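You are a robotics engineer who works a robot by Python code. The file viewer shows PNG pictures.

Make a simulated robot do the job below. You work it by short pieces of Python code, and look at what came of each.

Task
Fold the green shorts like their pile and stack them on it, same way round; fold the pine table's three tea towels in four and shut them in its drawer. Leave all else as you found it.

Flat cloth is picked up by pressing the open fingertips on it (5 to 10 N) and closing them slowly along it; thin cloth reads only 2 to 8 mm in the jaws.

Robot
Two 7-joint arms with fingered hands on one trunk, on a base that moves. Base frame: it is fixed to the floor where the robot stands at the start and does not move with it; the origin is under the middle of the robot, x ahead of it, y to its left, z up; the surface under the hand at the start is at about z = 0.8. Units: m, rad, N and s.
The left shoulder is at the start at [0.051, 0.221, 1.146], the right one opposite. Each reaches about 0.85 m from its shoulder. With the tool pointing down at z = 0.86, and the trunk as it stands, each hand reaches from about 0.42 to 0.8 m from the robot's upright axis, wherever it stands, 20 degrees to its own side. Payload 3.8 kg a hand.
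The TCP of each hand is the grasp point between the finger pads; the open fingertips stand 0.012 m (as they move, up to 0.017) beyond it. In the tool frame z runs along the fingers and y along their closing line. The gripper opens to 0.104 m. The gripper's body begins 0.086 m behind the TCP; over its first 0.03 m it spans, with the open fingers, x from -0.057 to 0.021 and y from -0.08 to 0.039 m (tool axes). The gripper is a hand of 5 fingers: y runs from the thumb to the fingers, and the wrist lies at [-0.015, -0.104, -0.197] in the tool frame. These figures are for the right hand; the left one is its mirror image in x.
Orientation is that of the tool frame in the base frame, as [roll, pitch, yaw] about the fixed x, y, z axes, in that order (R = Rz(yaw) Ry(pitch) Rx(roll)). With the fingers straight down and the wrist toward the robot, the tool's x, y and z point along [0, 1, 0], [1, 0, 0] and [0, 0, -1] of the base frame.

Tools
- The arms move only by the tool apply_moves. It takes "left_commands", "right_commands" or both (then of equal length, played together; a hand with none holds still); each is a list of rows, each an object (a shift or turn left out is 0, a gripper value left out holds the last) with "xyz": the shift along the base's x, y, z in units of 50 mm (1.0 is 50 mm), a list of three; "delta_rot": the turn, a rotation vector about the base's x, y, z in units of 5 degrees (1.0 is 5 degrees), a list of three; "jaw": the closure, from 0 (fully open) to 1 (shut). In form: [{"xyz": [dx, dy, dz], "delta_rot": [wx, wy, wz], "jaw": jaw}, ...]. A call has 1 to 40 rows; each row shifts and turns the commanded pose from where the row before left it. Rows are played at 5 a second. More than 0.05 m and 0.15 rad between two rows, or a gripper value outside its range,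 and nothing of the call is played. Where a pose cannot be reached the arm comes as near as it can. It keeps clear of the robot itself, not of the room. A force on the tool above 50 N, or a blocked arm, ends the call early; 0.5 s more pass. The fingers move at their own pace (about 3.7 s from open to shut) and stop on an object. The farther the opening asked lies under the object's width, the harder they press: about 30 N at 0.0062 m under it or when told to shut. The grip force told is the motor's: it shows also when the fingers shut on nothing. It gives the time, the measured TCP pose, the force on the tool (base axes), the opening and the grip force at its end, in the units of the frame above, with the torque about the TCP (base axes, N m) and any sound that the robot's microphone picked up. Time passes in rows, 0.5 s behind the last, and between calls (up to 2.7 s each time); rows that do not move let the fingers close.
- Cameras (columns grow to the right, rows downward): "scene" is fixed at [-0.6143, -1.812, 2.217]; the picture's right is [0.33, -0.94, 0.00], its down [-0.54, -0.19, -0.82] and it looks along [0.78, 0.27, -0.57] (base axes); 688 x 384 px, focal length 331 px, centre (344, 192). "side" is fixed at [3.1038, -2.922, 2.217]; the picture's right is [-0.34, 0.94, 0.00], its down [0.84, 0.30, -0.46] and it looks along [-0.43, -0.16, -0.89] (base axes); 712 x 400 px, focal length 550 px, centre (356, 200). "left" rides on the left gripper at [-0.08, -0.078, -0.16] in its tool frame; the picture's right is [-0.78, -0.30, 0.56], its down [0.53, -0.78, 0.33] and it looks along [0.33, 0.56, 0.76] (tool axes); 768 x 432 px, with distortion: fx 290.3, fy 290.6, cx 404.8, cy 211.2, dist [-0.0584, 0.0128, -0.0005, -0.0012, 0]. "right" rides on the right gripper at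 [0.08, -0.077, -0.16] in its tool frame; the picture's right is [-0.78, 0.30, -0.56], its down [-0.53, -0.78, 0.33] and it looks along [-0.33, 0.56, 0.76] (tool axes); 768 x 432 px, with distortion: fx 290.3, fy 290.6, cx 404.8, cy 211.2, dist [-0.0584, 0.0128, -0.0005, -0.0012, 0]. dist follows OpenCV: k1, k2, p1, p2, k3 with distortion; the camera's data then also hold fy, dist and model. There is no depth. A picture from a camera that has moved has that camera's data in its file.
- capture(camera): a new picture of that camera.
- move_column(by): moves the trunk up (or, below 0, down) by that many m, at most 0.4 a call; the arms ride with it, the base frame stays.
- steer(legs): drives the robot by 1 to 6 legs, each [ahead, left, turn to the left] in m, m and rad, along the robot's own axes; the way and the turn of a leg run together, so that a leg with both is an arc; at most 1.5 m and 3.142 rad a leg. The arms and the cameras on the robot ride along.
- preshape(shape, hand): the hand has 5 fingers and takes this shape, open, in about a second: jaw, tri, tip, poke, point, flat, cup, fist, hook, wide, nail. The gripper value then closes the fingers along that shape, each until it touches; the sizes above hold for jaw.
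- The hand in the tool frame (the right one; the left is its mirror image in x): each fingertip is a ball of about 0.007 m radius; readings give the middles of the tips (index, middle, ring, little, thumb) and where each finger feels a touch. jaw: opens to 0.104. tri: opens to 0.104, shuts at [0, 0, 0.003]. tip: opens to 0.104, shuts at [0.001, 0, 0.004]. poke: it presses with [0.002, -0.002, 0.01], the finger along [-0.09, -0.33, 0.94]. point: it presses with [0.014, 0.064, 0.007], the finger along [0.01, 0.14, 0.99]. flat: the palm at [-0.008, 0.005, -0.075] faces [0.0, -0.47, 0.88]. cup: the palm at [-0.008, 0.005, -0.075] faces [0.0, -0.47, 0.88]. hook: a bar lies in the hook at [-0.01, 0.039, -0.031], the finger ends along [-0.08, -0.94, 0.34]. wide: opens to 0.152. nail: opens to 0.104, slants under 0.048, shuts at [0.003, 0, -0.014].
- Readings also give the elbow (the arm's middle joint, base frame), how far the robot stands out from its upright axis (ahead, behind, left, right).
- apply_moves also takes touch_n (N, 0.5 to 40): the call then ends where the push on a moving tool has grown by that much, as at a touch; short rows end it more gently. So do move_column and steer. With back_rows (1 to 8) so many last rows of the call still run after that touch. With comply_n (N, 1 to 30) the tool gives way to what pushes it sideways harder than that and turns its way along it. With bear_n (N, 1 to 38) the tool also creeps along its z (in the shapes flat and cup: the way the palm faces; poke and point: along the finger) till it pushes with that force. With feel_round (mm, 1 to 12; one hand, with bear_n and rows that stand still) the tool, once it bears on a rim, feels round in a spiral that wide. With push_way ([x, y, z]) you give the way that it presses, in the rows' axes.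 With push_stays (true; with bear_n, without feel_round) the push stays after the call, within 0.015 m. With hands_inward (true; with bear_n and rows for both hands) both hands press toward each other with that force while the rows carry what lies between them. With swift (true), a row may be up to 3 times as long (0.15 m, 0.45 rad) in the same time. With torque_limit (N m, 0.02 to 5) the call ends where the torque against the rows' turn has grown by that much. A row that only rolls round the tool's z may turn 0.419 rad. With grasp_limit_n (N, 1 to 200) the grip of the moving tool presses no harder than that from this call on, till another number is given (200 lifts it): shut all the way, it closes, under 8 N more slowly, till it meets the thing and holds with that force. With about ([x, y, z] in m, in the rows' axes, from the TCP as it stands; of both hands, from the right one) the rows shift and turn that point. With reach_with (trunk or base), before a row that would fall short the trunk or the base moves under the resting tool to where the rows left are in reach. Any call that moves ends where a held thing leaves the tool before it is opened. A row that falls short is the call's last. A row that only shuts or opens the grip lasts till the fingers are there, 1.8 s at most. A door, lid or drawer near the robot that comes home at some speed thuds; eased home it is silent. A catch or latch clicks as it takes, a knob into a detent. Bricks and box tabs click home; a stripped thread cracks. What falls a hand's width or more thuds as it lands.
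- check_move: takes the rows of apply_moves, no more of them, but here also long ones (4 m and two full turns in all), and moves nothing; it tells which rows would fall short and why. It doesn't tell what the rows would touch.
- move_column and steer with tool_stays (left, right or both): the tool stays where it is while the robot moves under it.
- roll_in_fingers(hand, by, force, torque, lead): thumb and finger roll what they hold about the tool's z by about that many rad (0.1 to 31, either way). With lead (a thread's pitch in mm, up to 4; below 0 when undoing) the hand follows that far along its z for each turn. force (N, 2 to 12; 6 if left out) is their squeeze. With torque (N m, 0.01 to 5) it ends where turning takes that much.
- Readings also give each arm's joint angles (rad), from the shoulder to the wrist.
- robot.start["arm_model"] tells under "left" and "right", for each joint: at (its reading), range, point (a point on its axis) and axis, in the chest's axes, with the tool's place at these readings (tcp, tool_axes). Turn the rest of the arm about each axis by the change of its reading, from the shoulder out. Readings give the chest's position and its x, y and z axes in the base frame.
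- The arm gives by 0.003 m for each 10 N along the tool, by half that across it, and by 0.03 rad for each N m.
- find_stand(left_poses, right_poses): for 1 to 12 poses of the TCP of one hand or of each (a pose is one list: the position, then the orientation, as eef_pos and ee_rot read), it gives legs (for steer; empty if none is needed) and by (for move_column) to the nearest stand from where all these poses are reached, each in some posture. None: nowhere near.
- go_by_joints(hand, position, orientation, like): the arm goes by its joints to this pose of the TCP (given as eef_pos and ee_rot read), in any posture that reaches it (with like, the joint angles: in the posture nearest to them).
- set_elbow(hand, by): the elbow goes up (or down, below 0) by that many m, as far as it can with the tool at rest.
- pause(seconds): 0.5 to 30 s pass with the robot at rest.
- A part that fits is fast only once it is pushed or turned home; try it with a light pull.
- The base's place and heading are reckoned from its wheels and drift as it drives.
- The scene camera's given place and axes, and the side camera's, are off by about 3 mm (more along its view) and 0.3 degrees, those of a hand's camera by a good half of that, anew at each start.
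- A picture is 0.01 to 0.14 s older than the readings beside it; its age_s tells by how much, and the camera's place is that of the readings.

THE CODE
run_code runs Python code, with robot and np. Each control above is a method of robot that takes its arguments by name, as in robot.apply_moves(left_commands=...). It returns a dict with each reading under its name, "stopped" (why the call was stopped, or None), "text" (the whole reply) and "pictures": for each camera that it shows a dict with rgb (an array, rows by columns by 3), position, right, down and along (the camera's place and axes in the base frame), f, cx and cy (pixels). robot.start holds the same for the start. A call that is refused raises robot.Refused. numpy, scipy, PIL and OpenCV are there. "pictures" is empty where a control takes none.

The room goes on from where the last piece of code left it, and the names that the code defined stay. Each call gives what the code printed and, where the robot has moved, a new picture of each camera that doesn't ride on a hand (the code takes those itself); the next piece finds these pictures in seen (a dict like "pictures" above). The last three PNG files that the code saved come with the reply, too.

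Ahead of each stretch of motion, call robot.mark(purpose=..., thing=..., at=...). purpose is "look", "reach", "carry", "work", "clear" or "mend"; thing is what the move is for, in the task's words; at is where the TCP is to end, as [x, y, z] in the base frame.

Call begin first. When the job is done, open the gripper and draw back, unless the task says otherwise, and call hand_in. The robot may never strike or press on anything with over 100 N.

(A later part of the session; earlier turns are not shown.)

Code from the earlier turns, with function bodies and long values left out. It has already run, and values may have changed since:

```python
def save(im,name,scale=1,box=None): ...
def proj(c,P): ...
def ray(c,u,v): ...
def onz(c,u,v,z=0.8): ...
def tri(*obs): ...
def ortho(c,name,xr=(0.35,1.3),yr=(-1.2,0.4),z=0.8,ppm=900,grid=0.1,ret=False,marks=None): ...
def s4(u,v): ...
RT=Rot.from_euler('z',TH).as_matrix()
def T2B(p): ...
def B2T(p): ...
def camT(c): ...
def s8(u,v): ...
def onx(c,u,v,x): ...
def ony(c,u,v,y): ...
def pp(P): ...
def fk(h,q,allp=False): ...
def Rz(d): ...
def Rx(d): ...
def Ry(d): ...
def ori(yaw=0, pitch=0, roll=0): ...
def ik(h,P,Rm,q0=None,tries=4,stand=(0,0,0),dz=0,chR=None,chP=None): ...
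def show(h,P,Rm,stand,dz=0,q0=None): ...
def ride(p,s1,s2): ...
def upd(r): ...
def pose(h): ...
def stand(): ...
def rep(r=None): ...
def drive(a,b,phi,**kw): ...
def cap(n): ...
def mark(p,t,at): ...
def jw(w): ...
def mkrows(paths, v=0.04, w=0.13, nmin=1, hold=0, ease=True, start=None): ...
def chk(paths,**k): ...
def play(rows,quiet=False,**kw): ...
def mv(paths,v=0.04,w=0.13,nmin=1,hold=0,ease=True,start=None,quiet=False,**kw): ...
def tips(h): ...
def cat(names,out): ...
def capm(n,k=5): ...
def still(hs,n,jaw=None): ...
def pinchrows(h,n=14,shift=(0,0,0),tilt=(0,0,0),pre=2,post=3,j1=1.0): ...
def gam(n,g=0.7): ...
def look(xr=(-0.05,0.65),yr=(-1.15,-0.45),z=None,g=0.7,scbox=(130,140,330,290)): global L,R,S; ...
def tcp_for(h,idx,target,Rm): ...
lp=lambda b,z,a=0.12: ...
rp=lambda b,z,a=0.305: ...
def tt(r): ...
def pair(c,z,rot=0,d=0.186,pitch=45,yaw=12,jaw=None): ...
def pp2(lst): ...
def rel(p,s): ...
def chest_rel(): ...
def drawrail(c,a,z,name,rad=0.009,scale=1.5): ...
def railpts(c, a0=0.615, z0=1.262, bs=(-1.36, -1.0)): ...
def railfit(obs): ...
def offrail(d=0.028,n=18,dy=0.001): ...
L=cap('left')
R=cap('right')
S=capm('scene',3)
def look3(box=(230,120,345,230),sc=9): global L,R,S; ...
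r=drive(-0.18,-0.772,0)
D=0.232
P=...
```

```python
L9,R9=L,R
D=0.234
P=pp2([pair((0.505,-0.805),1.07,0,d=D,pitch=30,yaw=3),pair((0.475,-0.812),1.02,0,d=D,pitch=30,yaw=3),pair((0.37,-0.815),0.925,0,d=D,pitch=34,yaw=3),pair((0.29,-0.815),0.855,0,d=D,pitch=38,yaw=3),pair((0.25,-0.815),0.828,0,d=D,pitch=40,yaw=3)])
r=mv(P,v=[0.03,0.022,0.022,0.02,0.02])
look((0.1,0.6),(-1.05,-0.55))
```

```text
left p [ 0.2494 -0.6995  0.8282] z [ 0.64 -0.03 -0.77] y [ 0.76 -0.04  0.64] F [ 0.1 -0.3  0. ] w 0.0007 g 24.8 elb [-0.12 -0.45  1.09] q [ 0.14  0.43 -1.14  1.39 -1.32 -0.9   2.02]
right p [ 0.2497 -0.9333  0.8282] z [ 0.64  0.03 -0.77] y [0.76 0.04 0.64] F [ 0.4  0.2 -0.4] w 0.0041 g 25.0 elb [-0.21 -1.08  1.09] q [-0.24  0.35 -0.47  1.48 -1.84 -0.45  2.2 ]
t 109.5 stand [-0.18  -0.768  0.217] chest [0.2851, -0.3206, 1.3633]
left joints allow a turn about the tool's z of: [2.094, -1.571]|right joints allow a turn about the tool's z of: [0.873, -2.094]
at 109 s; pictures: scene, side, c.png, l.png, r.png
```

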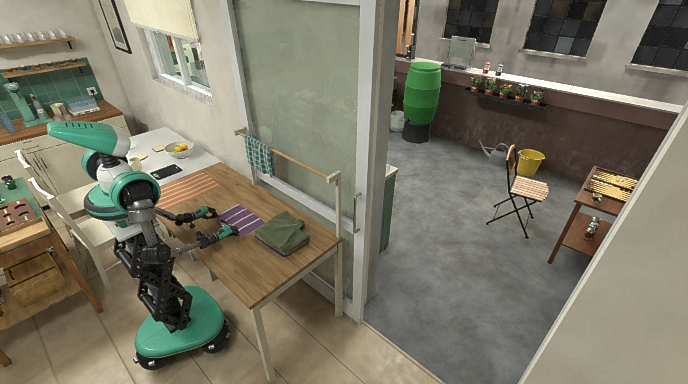

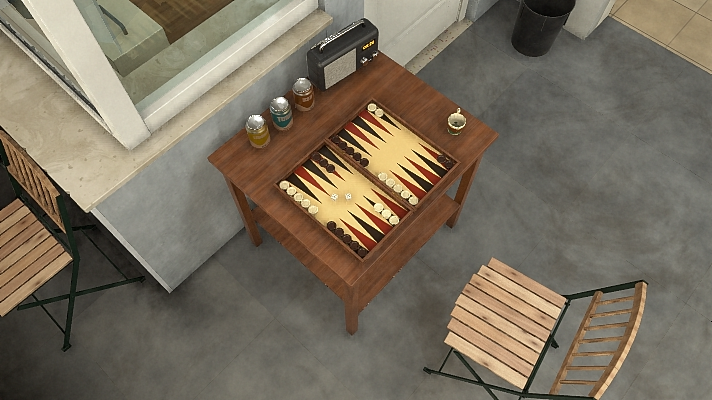

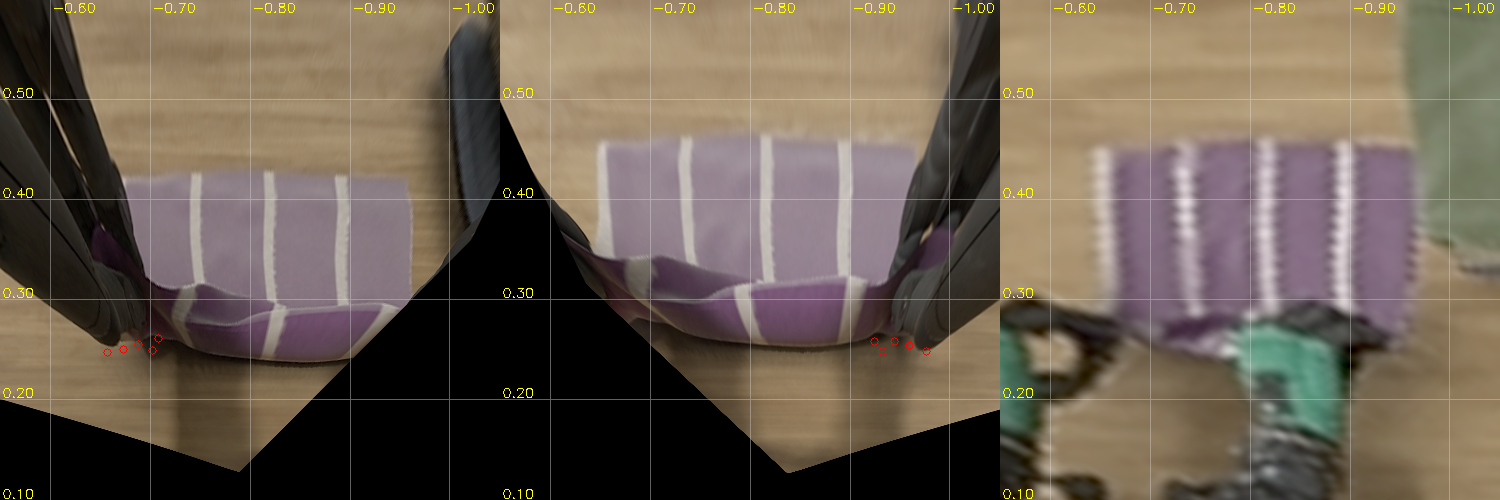

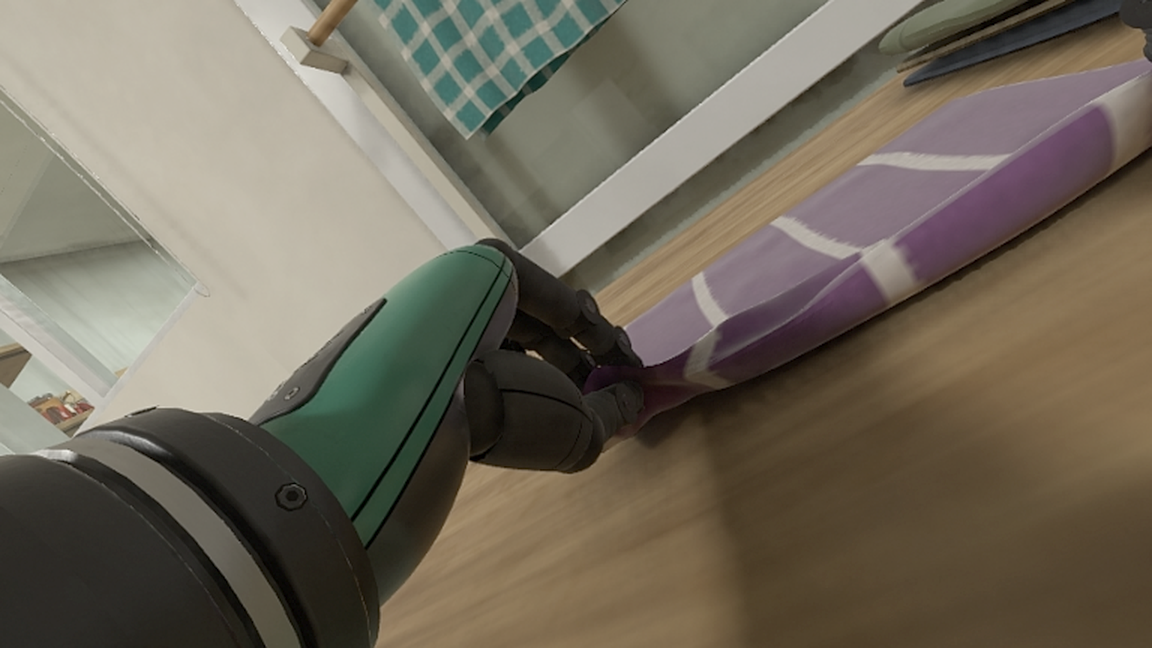

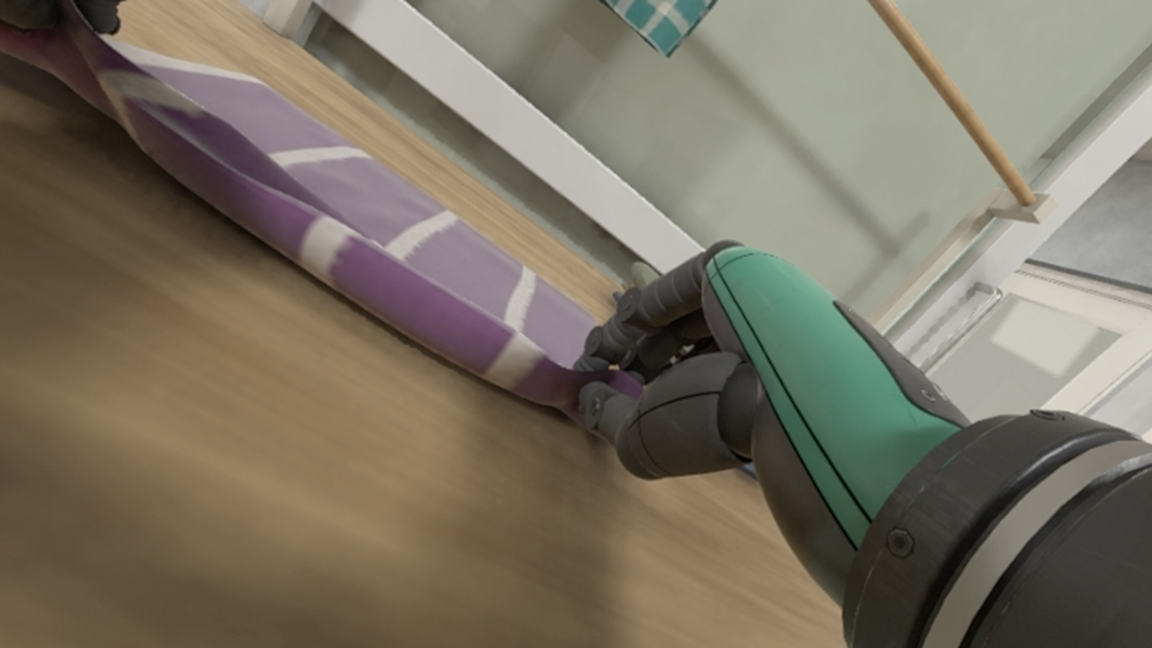

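```python
P=pp2([pair((0.232,-0.815),0.819,0,d=0.24,pitch=48,yaw=3)])
chk(P,v=0.012)
r=mv(P,v=0.012,quiet=True)
mark('clear','purple tea towel',[0.24,-0.92,0.93])
P=pp2([pair((0.226,-0.815),0.826,0,d=0.24,pitch=48,yaw=3,jaw=jw(0.03))])
r=mv(P,nmin=6,ease=False,quiet=True)
P=pp2([pair((0.205,-0.815),0.85,0,d=0.24,pitch=44,yaw=3,jaw=jw(0.04)),pair((0.29,-0.79),1.06,0,d=0.23,pitch=25,yaw=4,jaw=jw(0.05))])
chk(P,v=[0.02,0.04])
r=mv(P,v=[0.02,0.04])
look((0.1,0.6),(-1.05,-0.55))
```

```text
3 rows; every row is in reach
left fingertips at the last pose, as now bent (base frame): [[0.725, -0.44, 0.825], [0.727, -0.42, 0.822], [0.729, -0.404, 0.822], [0.732, -0.387, 0.831], [0.717, -0.43, 0.818]]
right fingertips at the last pose, as now bent (base frame): [[0.635, -0.642, 0.824], [0.626, -0.66, 0.823], [0.616, -0.674, 0.825], [0.603, -0.685, 0.831], [0.622, -0.646, 0.818]]
left joints allow a turn about the tool's z of: [1.396, -1.571]|right joints allow a turn about the tool's z of: [1.047, -5.061]
left joints allow a turn about the tool's z of: [2.443, -1.571]|right joints allow a turn about the tool's z of: [1.047, -5.061]
10 rows; every row is in reach
left fingertips at the last pose, as now bent (base frame): [[0.796, -0.447, 1.065], [0.804, -0.432, 1.065], [0.81, -0.417, 1.069], [0.814, -0.401, 1.081], [0.762, -0.423, 1.047]]
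right fingertips at the last pose, as now bent (base frame): [[0.71, -0.644, 1.065], [0.704, -0.66, 1.065], [0.697, -0.676, 1.068], [0.689, -0.689, 1.08], [0.669, -0.637, 1.048]]
left p [ 0.291  -0.6753  1.0594] z [ 0.42 -0.03 -0.9 ] y [ 0.9  -0.06  0.43] F [-0.2 -0.3  0.1] w 0.049 g 0.1 elb [-0.07 -0.38  1.15] q [ 0.36  0.7  -0.87  2.16 -0.18 -1.17  1.08]
right p [ 0.2888 -0.9057  1.0589] z [ 0.42  0.03 -0.91] y [0.9  0.06 0.42] F [ 0.2 -0.2 -0.4] w 0.0493 g 0.0 elb [-0.13 -1.14  1.11] q [ 0.04  0.59 -0.49  2.21 -0.13 -1.04  0.76]
t 115.9 stand [-0.18  -0.768  0.217] chest [0.2848, -0.3205, 1.3635]
left joints allow a turn about the tool's z of: [4.712, -1.745]|right joints allow a turn about the tool's z of: [1.571, -4.712]
at 116 s; pictures: scene, side, c.png, l.png, r.png
```

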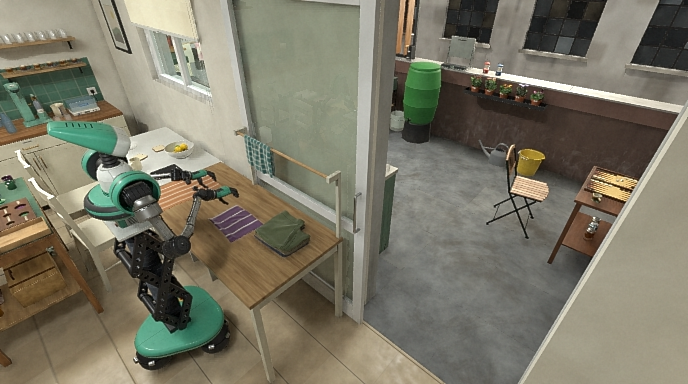

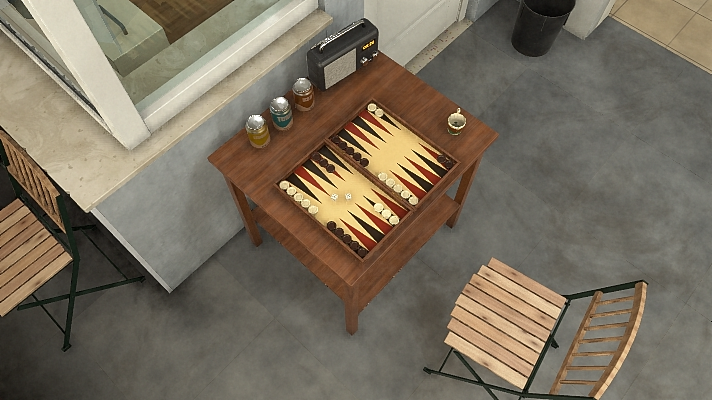

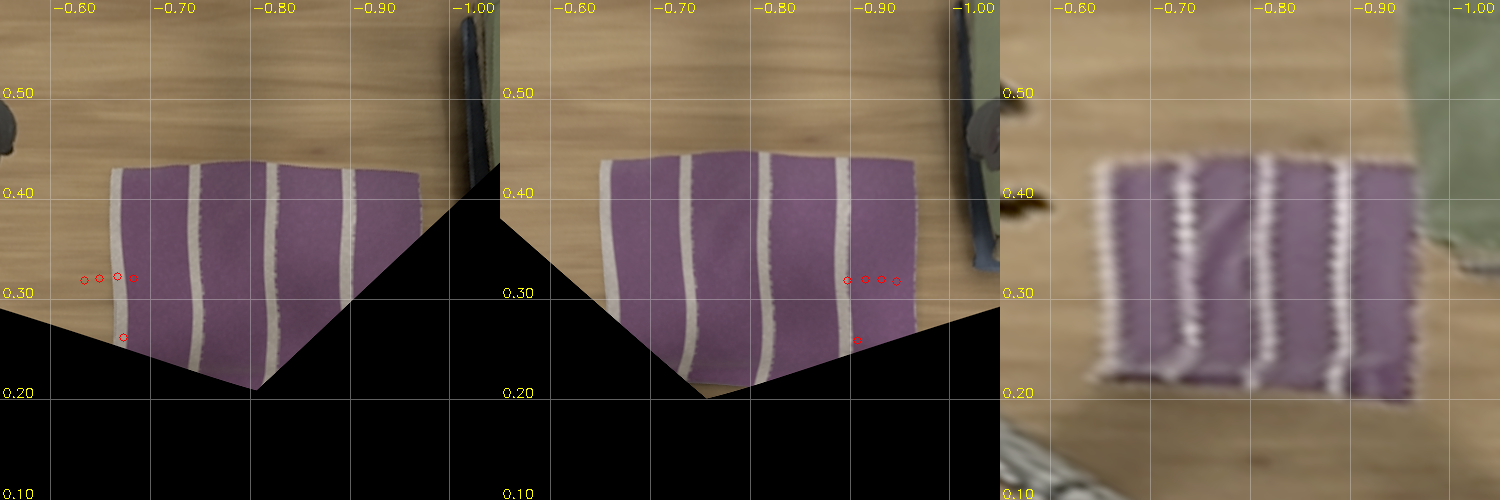

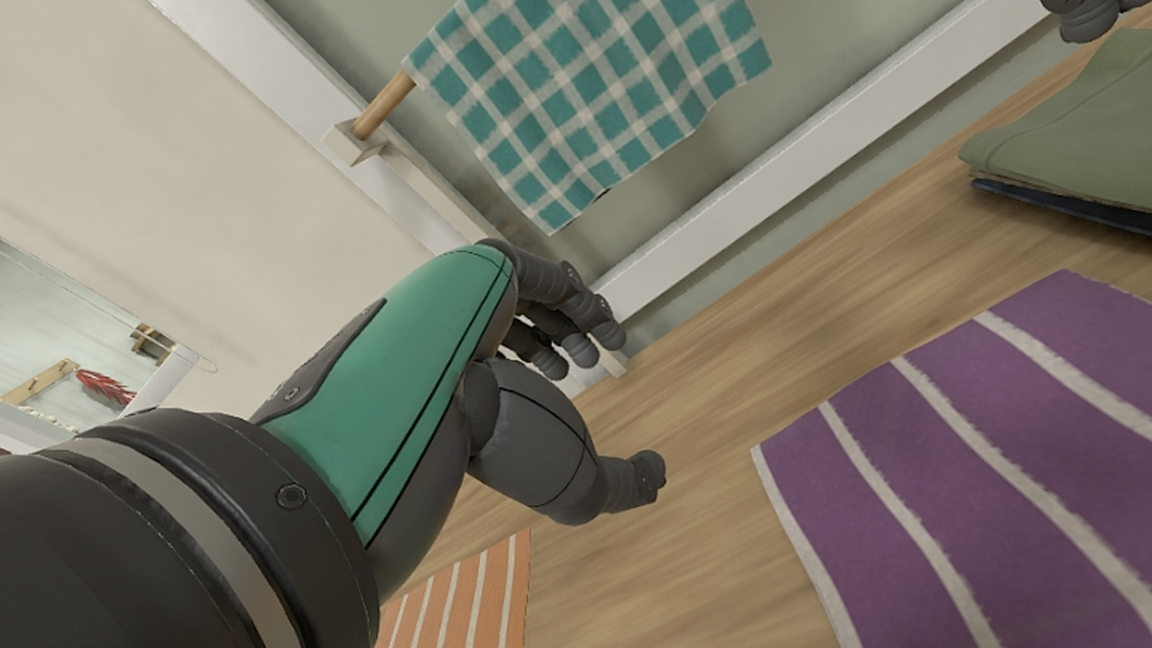

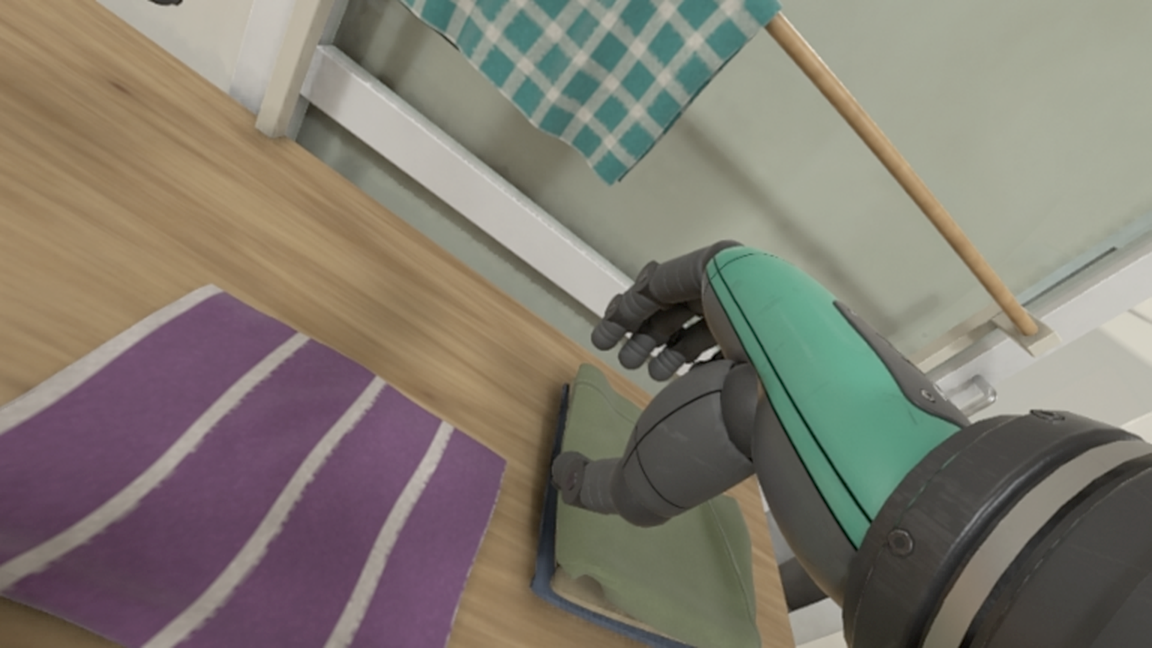

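```python
L10,R10=L,R
print('teal TL',onx(L9,487/1.5,182/1.5,0.614),onx(L10,405/1.5,62/1.5,0.614),'TR',onx(R9,718/1.5,158/1.5,0.614),onx(R10,779/1.5,10/1.5,0.614))
mark('reach','teal tea towel',[0.62,-0.878,1.261])
Rl,Rr=ori(-5,30),ori(5,30)
C_l=np.array([0.619,-0.662,1.261]);C_r=np.array([0.620,-0.878,1.261])
P={'left':[([0.46,-0.662,1.28],Rl,jw(0.046)),(C_l-Rl[:,2]*0.05,Rl,jw(0.046))],'right':[([0.46,-0.885,1.28],Rr,jw(0.046)),(C_r-Rr[:,2]*0.05,Rr,jw(0.046))]}
chk({'left':P['left']+[(C_l,Rl)],'right':P['right']+[(C_r,Rr)]})
r=mv(P)
L11,R11=capm('left',3),capm('right',3)
for n,c in dict(L9=L9,L10=L10,L11=L11,R9=R9,R10=R10,R11=R11).items():
    for o in railpts(c,bs=(-1.0,-0.96,-0.93,-0.61,-0.58,-0.56)): print(n,o[0],np.round(o[1],3),np.round(o[2],4),round(o[3],4),o[4])
drawrail(L11,0.62,1.261,'l.png');drawrail(R11,0.62,1.261,'r.png')
```

```text
teal TL [ 0.614  -0.6299  1.2617] [ 0.614  -0.6292  1.2584] TR [ 0.614  -0.8991  1.2679] [ 0.614  -0.8992  1.2658]
13 rows; every row is in reach
left fingertips at the last pose, as now bent (base frame): [[1.11, -0.569, 1.274], [1.118, -0.554, 1.274], [1.124, -0.538, 1.277], [1.127, -0.522, 1.289], [1.062, -0.536, 1.242]]
right fingertips at the last pose, as now bent (base frame): [[1.032, -0.752, 1.274], [1.027, -0.768, 1.274], [1.02, -0.783, 1.277], [1.012, -0.797, 1.289], [0.976, -0.74, 1.242]]
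left p [ 0.5938 -0.6594  1.3048] z [ 0.5  -0.05 -0.87] y [ 0.86 -0.07  0.5 ] F [-0.3 -0.3  0.2] w 0.0462 g 0.0 elb [ 0.12 -0.51  1.31] q [ 1.32  0.18 -0.72  0.9   0.38 -0.88  0.44]
right p [ 0.5952 -0.88    1.305 ] z [ 0.49  0.04 -0.87] y [0.86 0.08 0.5 ] F [0.3 0.2 0.1] w 0.0469 g 0.0 elb [ 0.12 -1.01  1.3 ] q [ 1.28  0.13 -0.57  0.89  0.31 -0.9   0.34]
t 118.9 stand [-0.18  -0.768  0.217] chest [0.2847, -0.3202, 1.3633]
left joints allow a turn about the tool's z of: [0.698, -0.873]|right joints allow a turn about the tool's z of: [0.873, -0.698]
L9 -0.61 [0.308 1.259] [0.6151 1.2525] 0.0175 0.01775
L9 -0.58 [0.308 1.259] [0.6151 1.2524] 0.0162 0.0165
L9 -0.56 [0.308 1.259] [0.6151 1.2548] 0.0105 0.01075
L10 -0.61 [0.148 1.171] [0.6174 1.2497] 0.017 0.01725
L10 -0.58 [0.148 1.171] [0.6174 1.2499] 0.0188 0.019
L10 -0.56 [0.148 1.171] [0.6175 1.2491] 0.0173 0.0175
L11 -0.56 [0.441 1.404] [0.615 1.262] 0.012 0.011
R9 -1.0 [0.308 1.26 ] [0.615  1.2594] 0.0148 0.015
R9 -0.96 [0.308 1.26 ] [0.615  1.2586] 0.0163 0.0165
R9 -0.93 [0.308 1.26 ] [0.615  1.2584] 0.0158 0.016
R10 -1.0 [0.146 1.17 ] [0.6161 1.2562] 0.0158 0.016
R10 -0.96 [0.146 1.17 ] [0.6161 1.2564] 0.015 0.01525
R10 -0.93 [0.146 1.17 ] [0.6161 1.2564] 0.015 0.01525
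R11 -1.0 [0.442 1.404] [0.6185 1.2662] 0.0165 0.01675
R11 -0.61 [0.442 1.404] [0.6208 1.2691] 0.0048 0.005
at 119 s; pictures: scene, side, l.png, r.png
```

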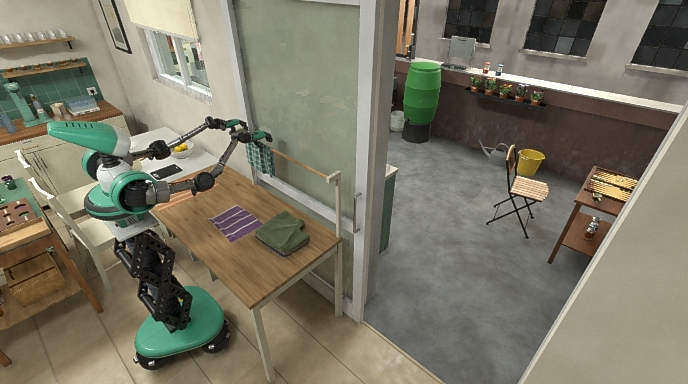

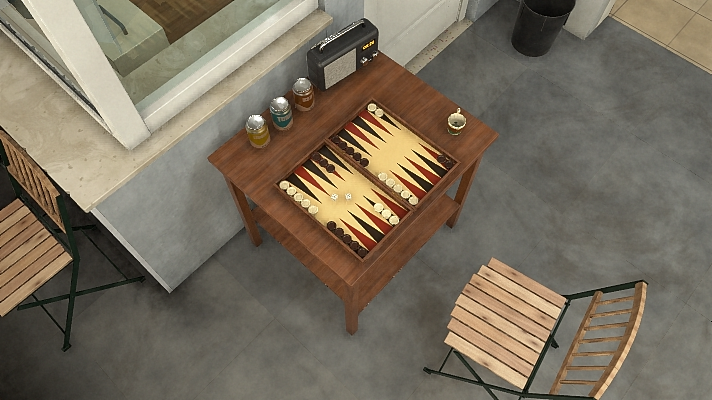

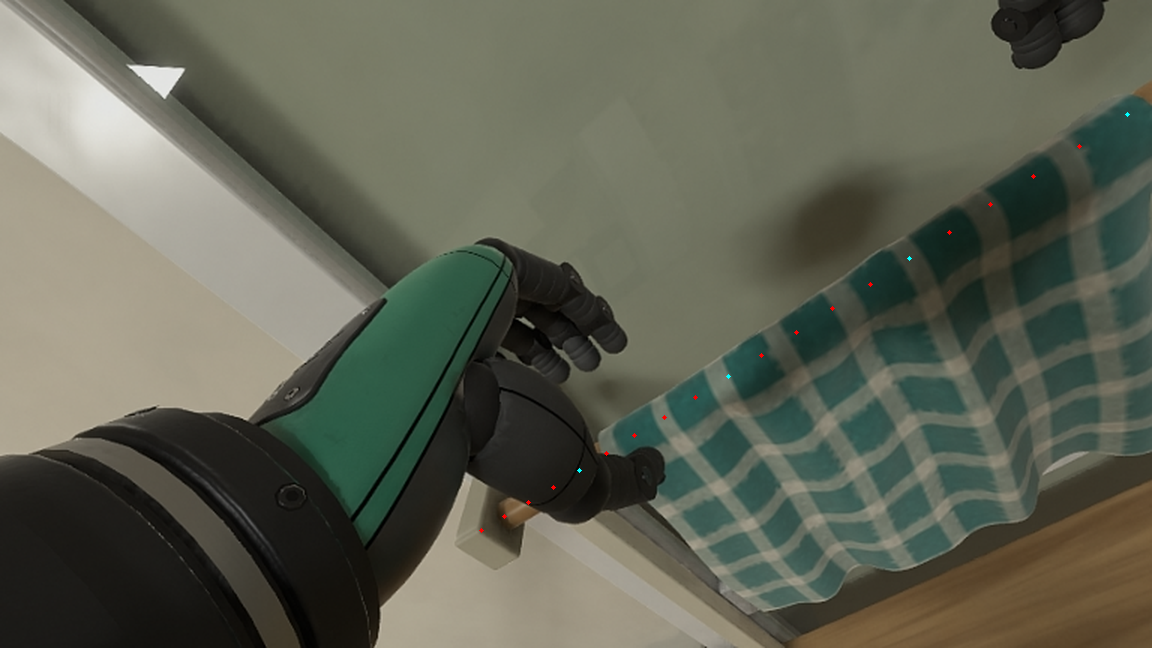

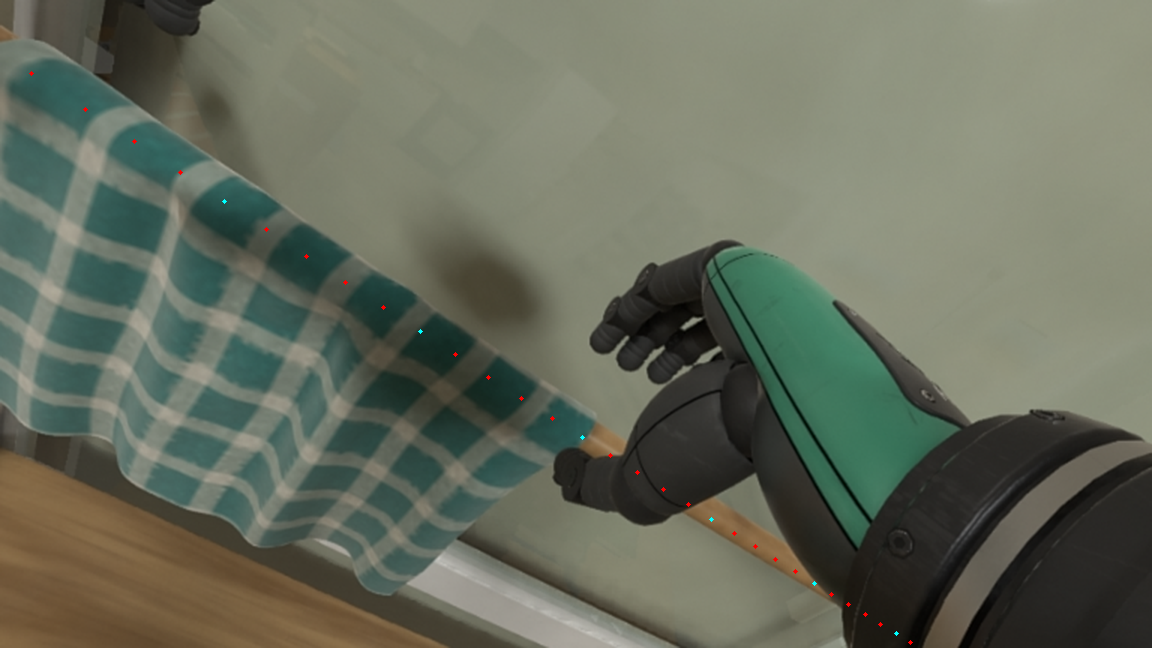

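```python
C_l=np.array([0.6205,-0.658,1.2615]);C_r=np.array([0.624,-0.867,1.263])
P={'left':[(C_l+Rl[:,2]*0.002,Rl,jw(0.042))],'right':[(C_r+Rr[:,2]*0.002,Rr,jw(0.042))]}
r=mv(P,v=0.02,quiet=True)
r=play({h+'_commands':[{'jaw':j} for j in [0.68,0.76,0.84,0.92,1,1,1]] for h in('left','right')},grasp_limit_n=8)
tt(r)
L=capm('left',2);R=capm('right',2)
save(L,'l.png',2,(280,130,640,432));save(R,'r.png',2,(220,130,580,432));cat(['l.png','r.png'],'c.png');gam('c.png')
```

```text
left joints allow a turn about the tool's z of: [0.349, -0.524]|right joints allow a turn about the tool's z of: [0.524, -0.175]
left p [ 0.6213 -0.6584  1.2603] z [ 0.5  -0.03 -0.87] y [ 0.86 -0.08  0.5 ] F [0.1 0.5 2.3] w 0.0224 g 8.3 elb [ 0.12 -0.54  1.32] q [ 1.35  0.09 -0.73  0.63  0.38 -0.7   0.39]
right p [ 0.6252 -0.8667  1.2602] z [ 0.5   0.05 -0.87] y [0.86 0.08 0.5 ] F [ 0.9 -0.1 -0.2] w 0.0197 g 8.6 elb [ 0.12 -0.98  1.32] q [ 1.35  0.02 -0.58  0.56  0.29 -0.68  0.32]
t 123.9 stand [-0.18  -0.768  0.217] chest [0.2852, -0.3206, 1.3634]
left joints allow a turn about the tool's z of: [0.349, -0.524]|right joints allow a turn about the tool's z of: [0.524, -0.175]
['left_torque: [0.02, -0.02, 0.01]', 'left_fingertips: [[-0.0057, 0.0184, 0.004], [0.0105, 0.0183, 0.0022], [0.028, 0.0156, 0.0005], [0.0419, 0.0162, -0.0124], [-0.0005, -0.0139, 0.0021]]', 'right_torque: [-0.04, 0.04, 0.01]', 'right_fingertips: [[0.0061, 0.0173, 0.0032], [-0.0114, 0.0159, 0.0029], [-0.0273, 0.0146, 0.0009], [-0.0433, 0.0143, -0.0115], [-0.0003, -0.0147, 0.002]]']
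at 124 s; pictures: scene, side, l.png, r.png, c.png
```

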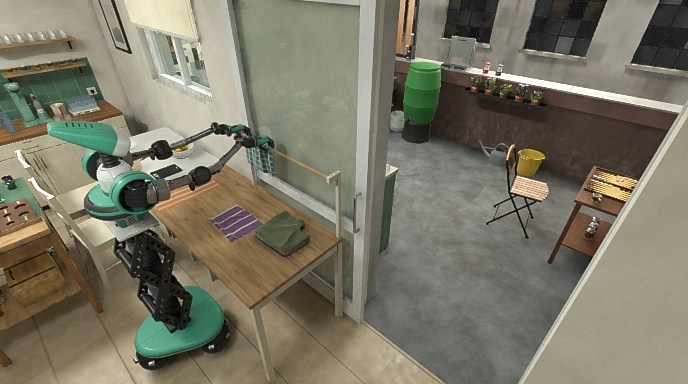

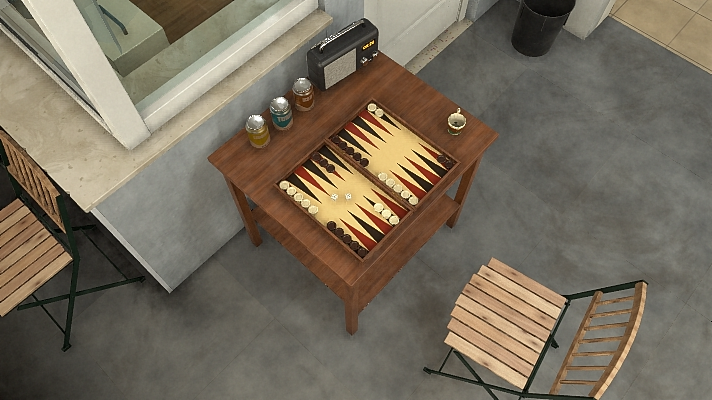

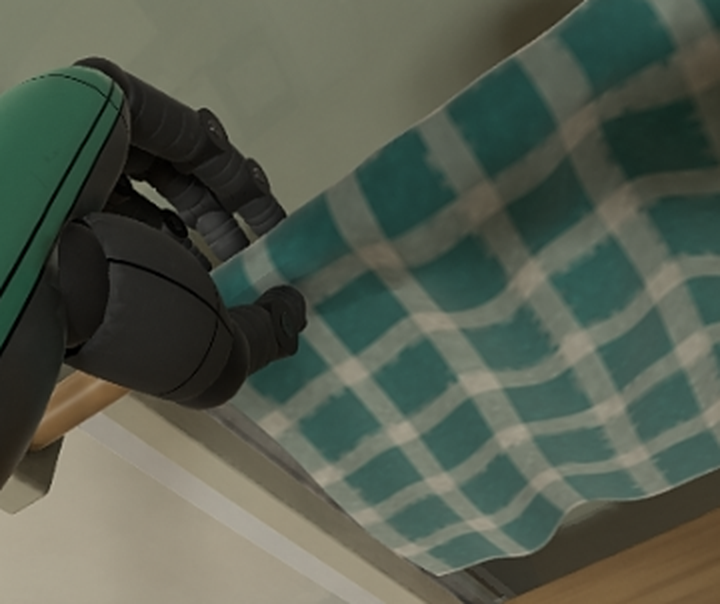

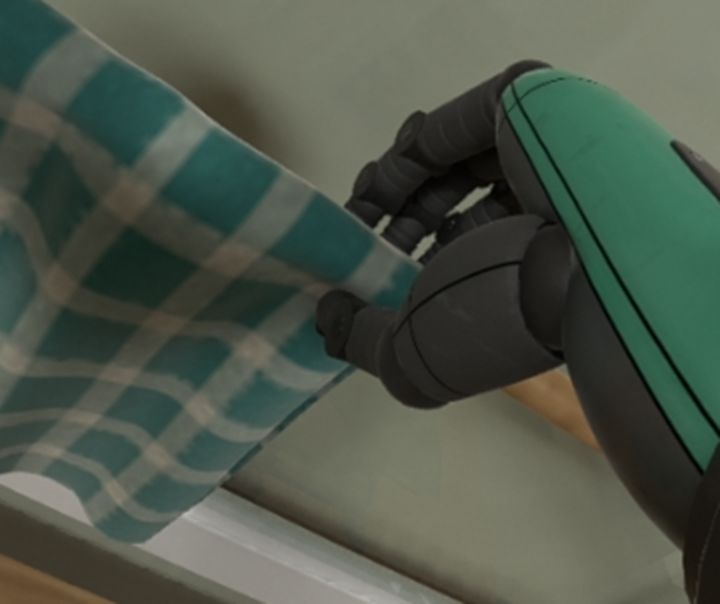

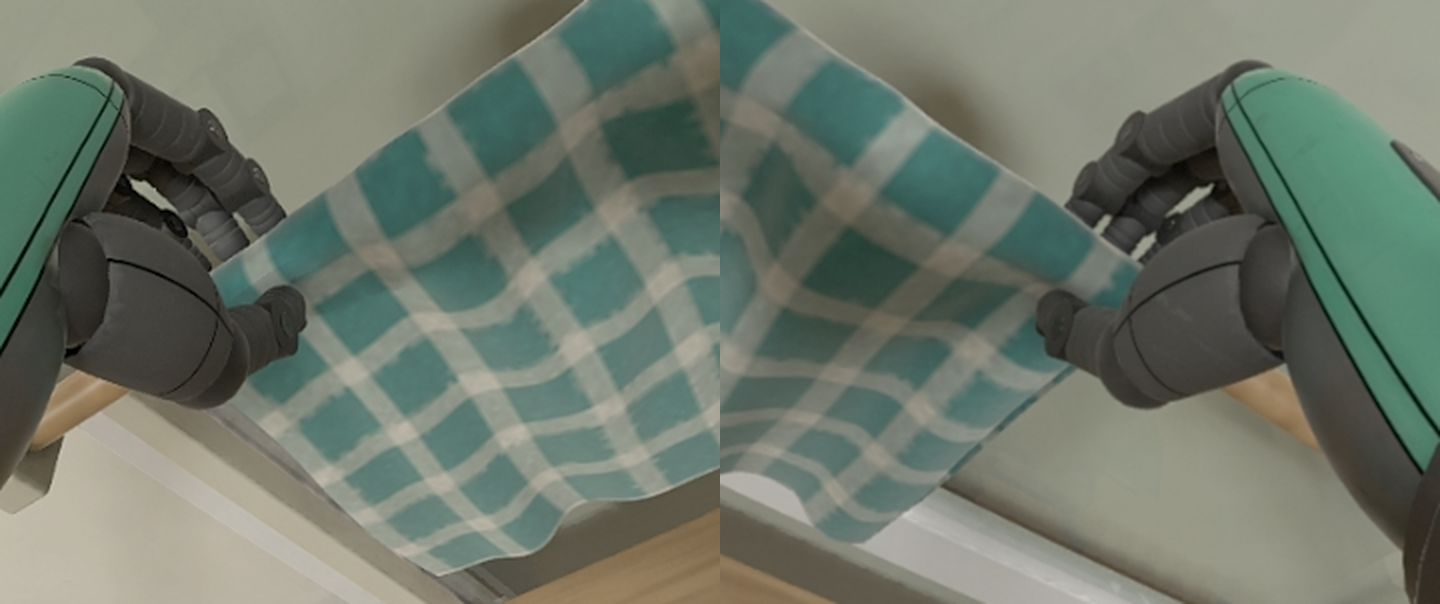

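```python
mark('carry','teal tea towel',[0.30,-0.62,0.826])
rows=offrail(d=0.029,n=17,dy=0.0)
for h,sg in(('left',1),('right',-1)):
    rr=[dict(x) for x in rows[h+'_commands']]
    for i in range(7,17): rr[i]['xyz']=(np.array(rr[i]['xyz'])+RT@np.array([0,sg*0.007/10,0])/0.05).tolist()
    rows[h+'_commands']=rr
r=play(rows,grasp_limit_n=12)
tt(r)
look3((215,110,330,220),9)
```

```text
left p [ 0.6071 -0.6509  1.2848] z [ 0.5  -0.04 -0.87] y [ 0.86 -0.08  0.5 ] F [-0.1 -0.4 -0.2] w 0.0085 g 12.3 elb [ 0.12 -0.52  1.31] q [ 1.32  0.15 -0.71  0.8   0.38 -0.81  0.4 ]
right p [ 0.6112 -0.8755  1.2858] z [ 0.5   0.05 -0.87] y [0.86 0.07 0.5 ] F [ 0.6  0.5 -0.3] w 0.0068 g 12.4 elb [ 0.12 -1.    1.31] q [ 1.31  0.08 -0.57  0.76  0.3  -0.8   0.33]
t 127.9 stand [-0.18  -0.768  0.217] chest [0.2853, -0.3208, 1.3634]
left joints allow a turn about the tool's z of: [0.524, -0.698]|right joints allow a turn about the tool's z of: [0.698, -0.524]
['left_torque: [0.01, -0.02, 0.04]', 'left_fingertips: [[-0.0064, 0.0108, 0.0041], [0.011, 0.0108, 0.0036], [0.0285, 0.0076, -0.0002], [0.0438, 0.0084, -0.0126], [-0.0004, -0.003, 0.0002]]', 'right_torque: [-0.03, 0.03, -0.03]', 'right_fingertips: [[0.0059, 0.0101, 0.0035], [-0.011, 0.0102, 0.0025], [-0.0267, 0.0097, -0.0005], [-0.0433, 0.0078, -0.0123], [0.001, -0.004, 0.0006]]']
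at 129 s; pictures: scene, side, l.png, r.png, a.png
```

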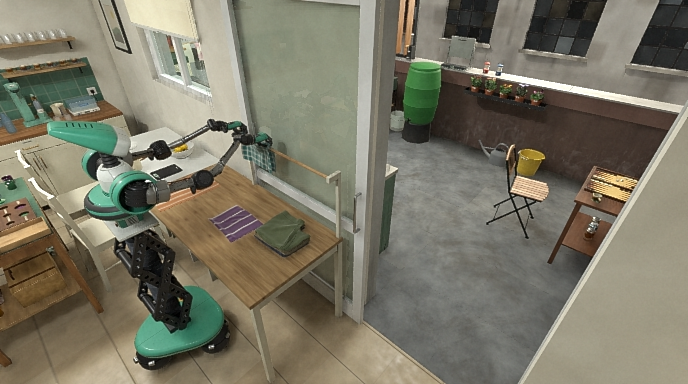

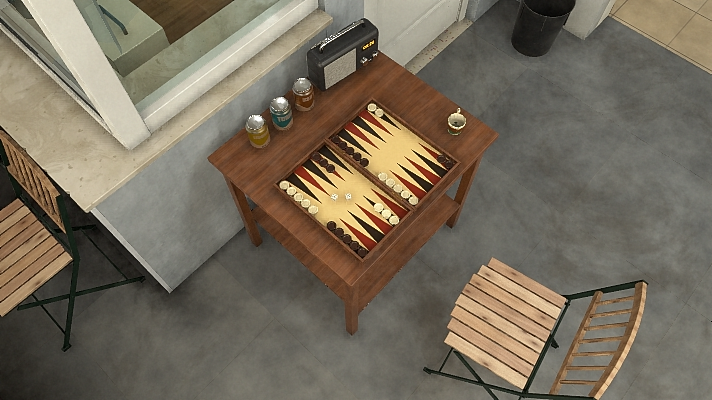

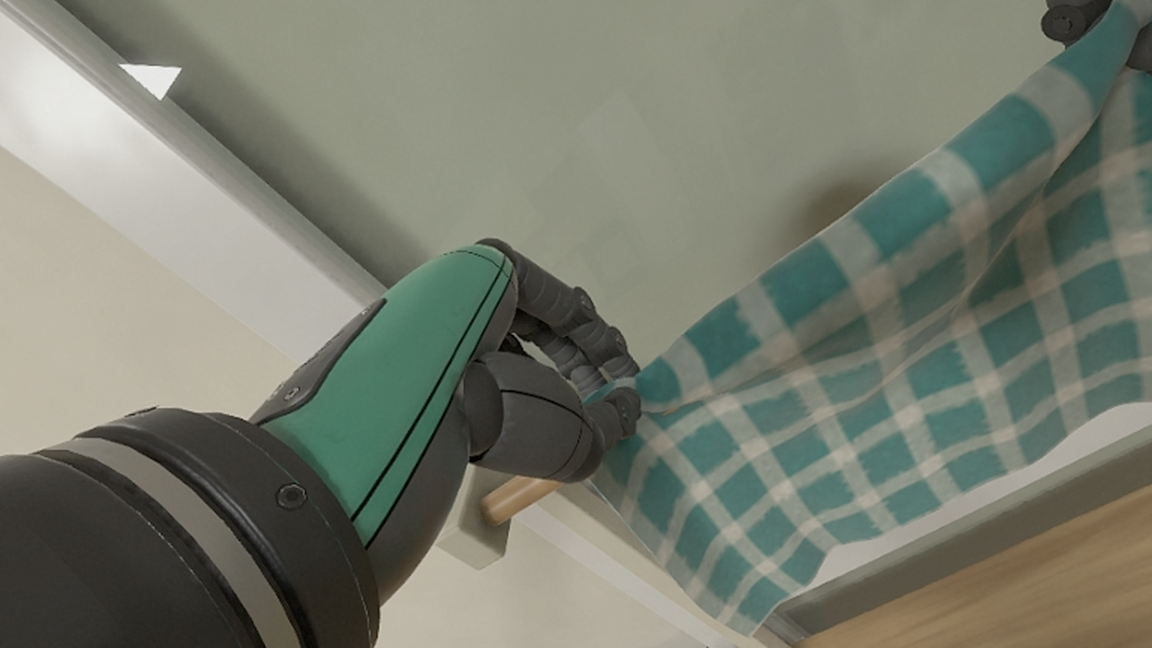

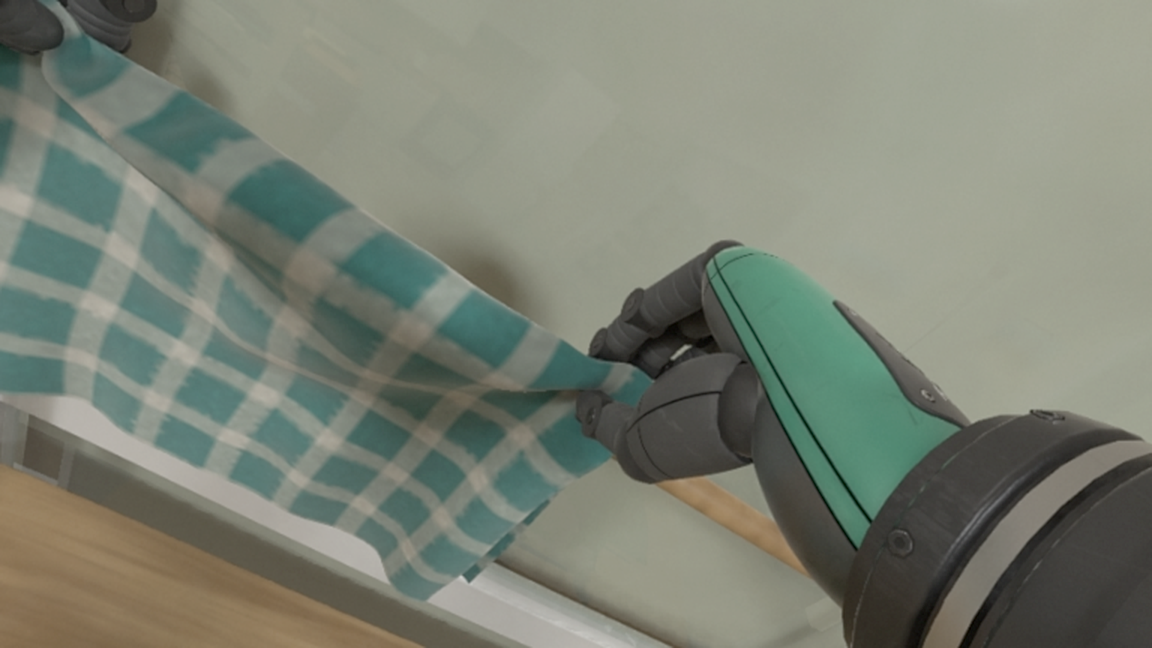

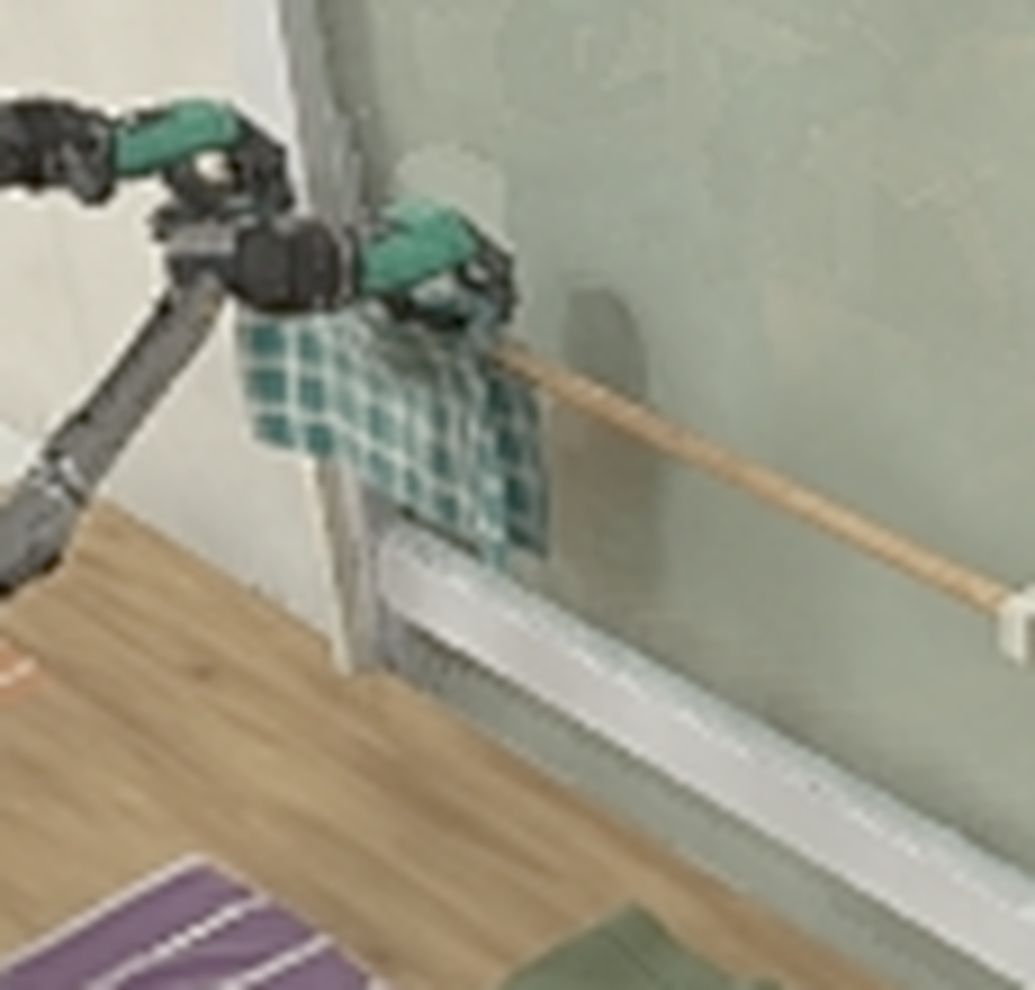

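```python
D=0.234
lift=[pair((0.585,-0.763),1.36,0,d=0.230,pitch=38,yaw=4),pair((0.545,-0.76),1.445,0,d=0.233,pitch=45,yaw=3),pair((0.47,-0.74),1.455,0,d=D,pitch=45,yaw=3),pair((0.44,-0.66),1.30,0,d=D,pitch=36,yaw=3)]
bc=-0.497
lay=[pair((0.53,bc-0.01),1.08,0,d=D,pitch=35,yaw=3),pair((0.505,bc),1.02,0,d=D,pitch=35,yaw=3),pair((0.41,bc),0.925,0,d=D,pitch=36,yaw=3),pair((0.33,bc),0.855,0,d=D,pitch=40,yaw=3),pair((0.285,bc),0.82,0,d=D+0.003,pitch=46,yaw=3)]
chk(pp2(lift+lay),v=0.045)
```

```text
29 rows; right hand would fall short: row 19, 20, 29 (row 19: joint 2 at its end (1 is at the shoulder); short by 0.013 m and 0.0 rad; the last pose is in reach with the trunk moved by -0.1 m; with reach_with the robot looks for a place from which the rows are in reach)
left fingertips at the last pose, as now bent (base frame): [[0.898, -0.167, 0.826], [0.905, -0.151, 0.826], [0.908, -0.134, 0.825], [0.908, -0.117, 0.835], [0.889, -0.157, 0.818]]
right fingertips at the last pose, as now bent (base frame): [[0.809, -0.371, 0.825], [0.803, -0.388, 0.825], [0.794, -0.402, 0.828], [0.78, -0.414, 0.835], [0.796, -0.373, 0.817]]
at 129 s; pictures: scene, side
```

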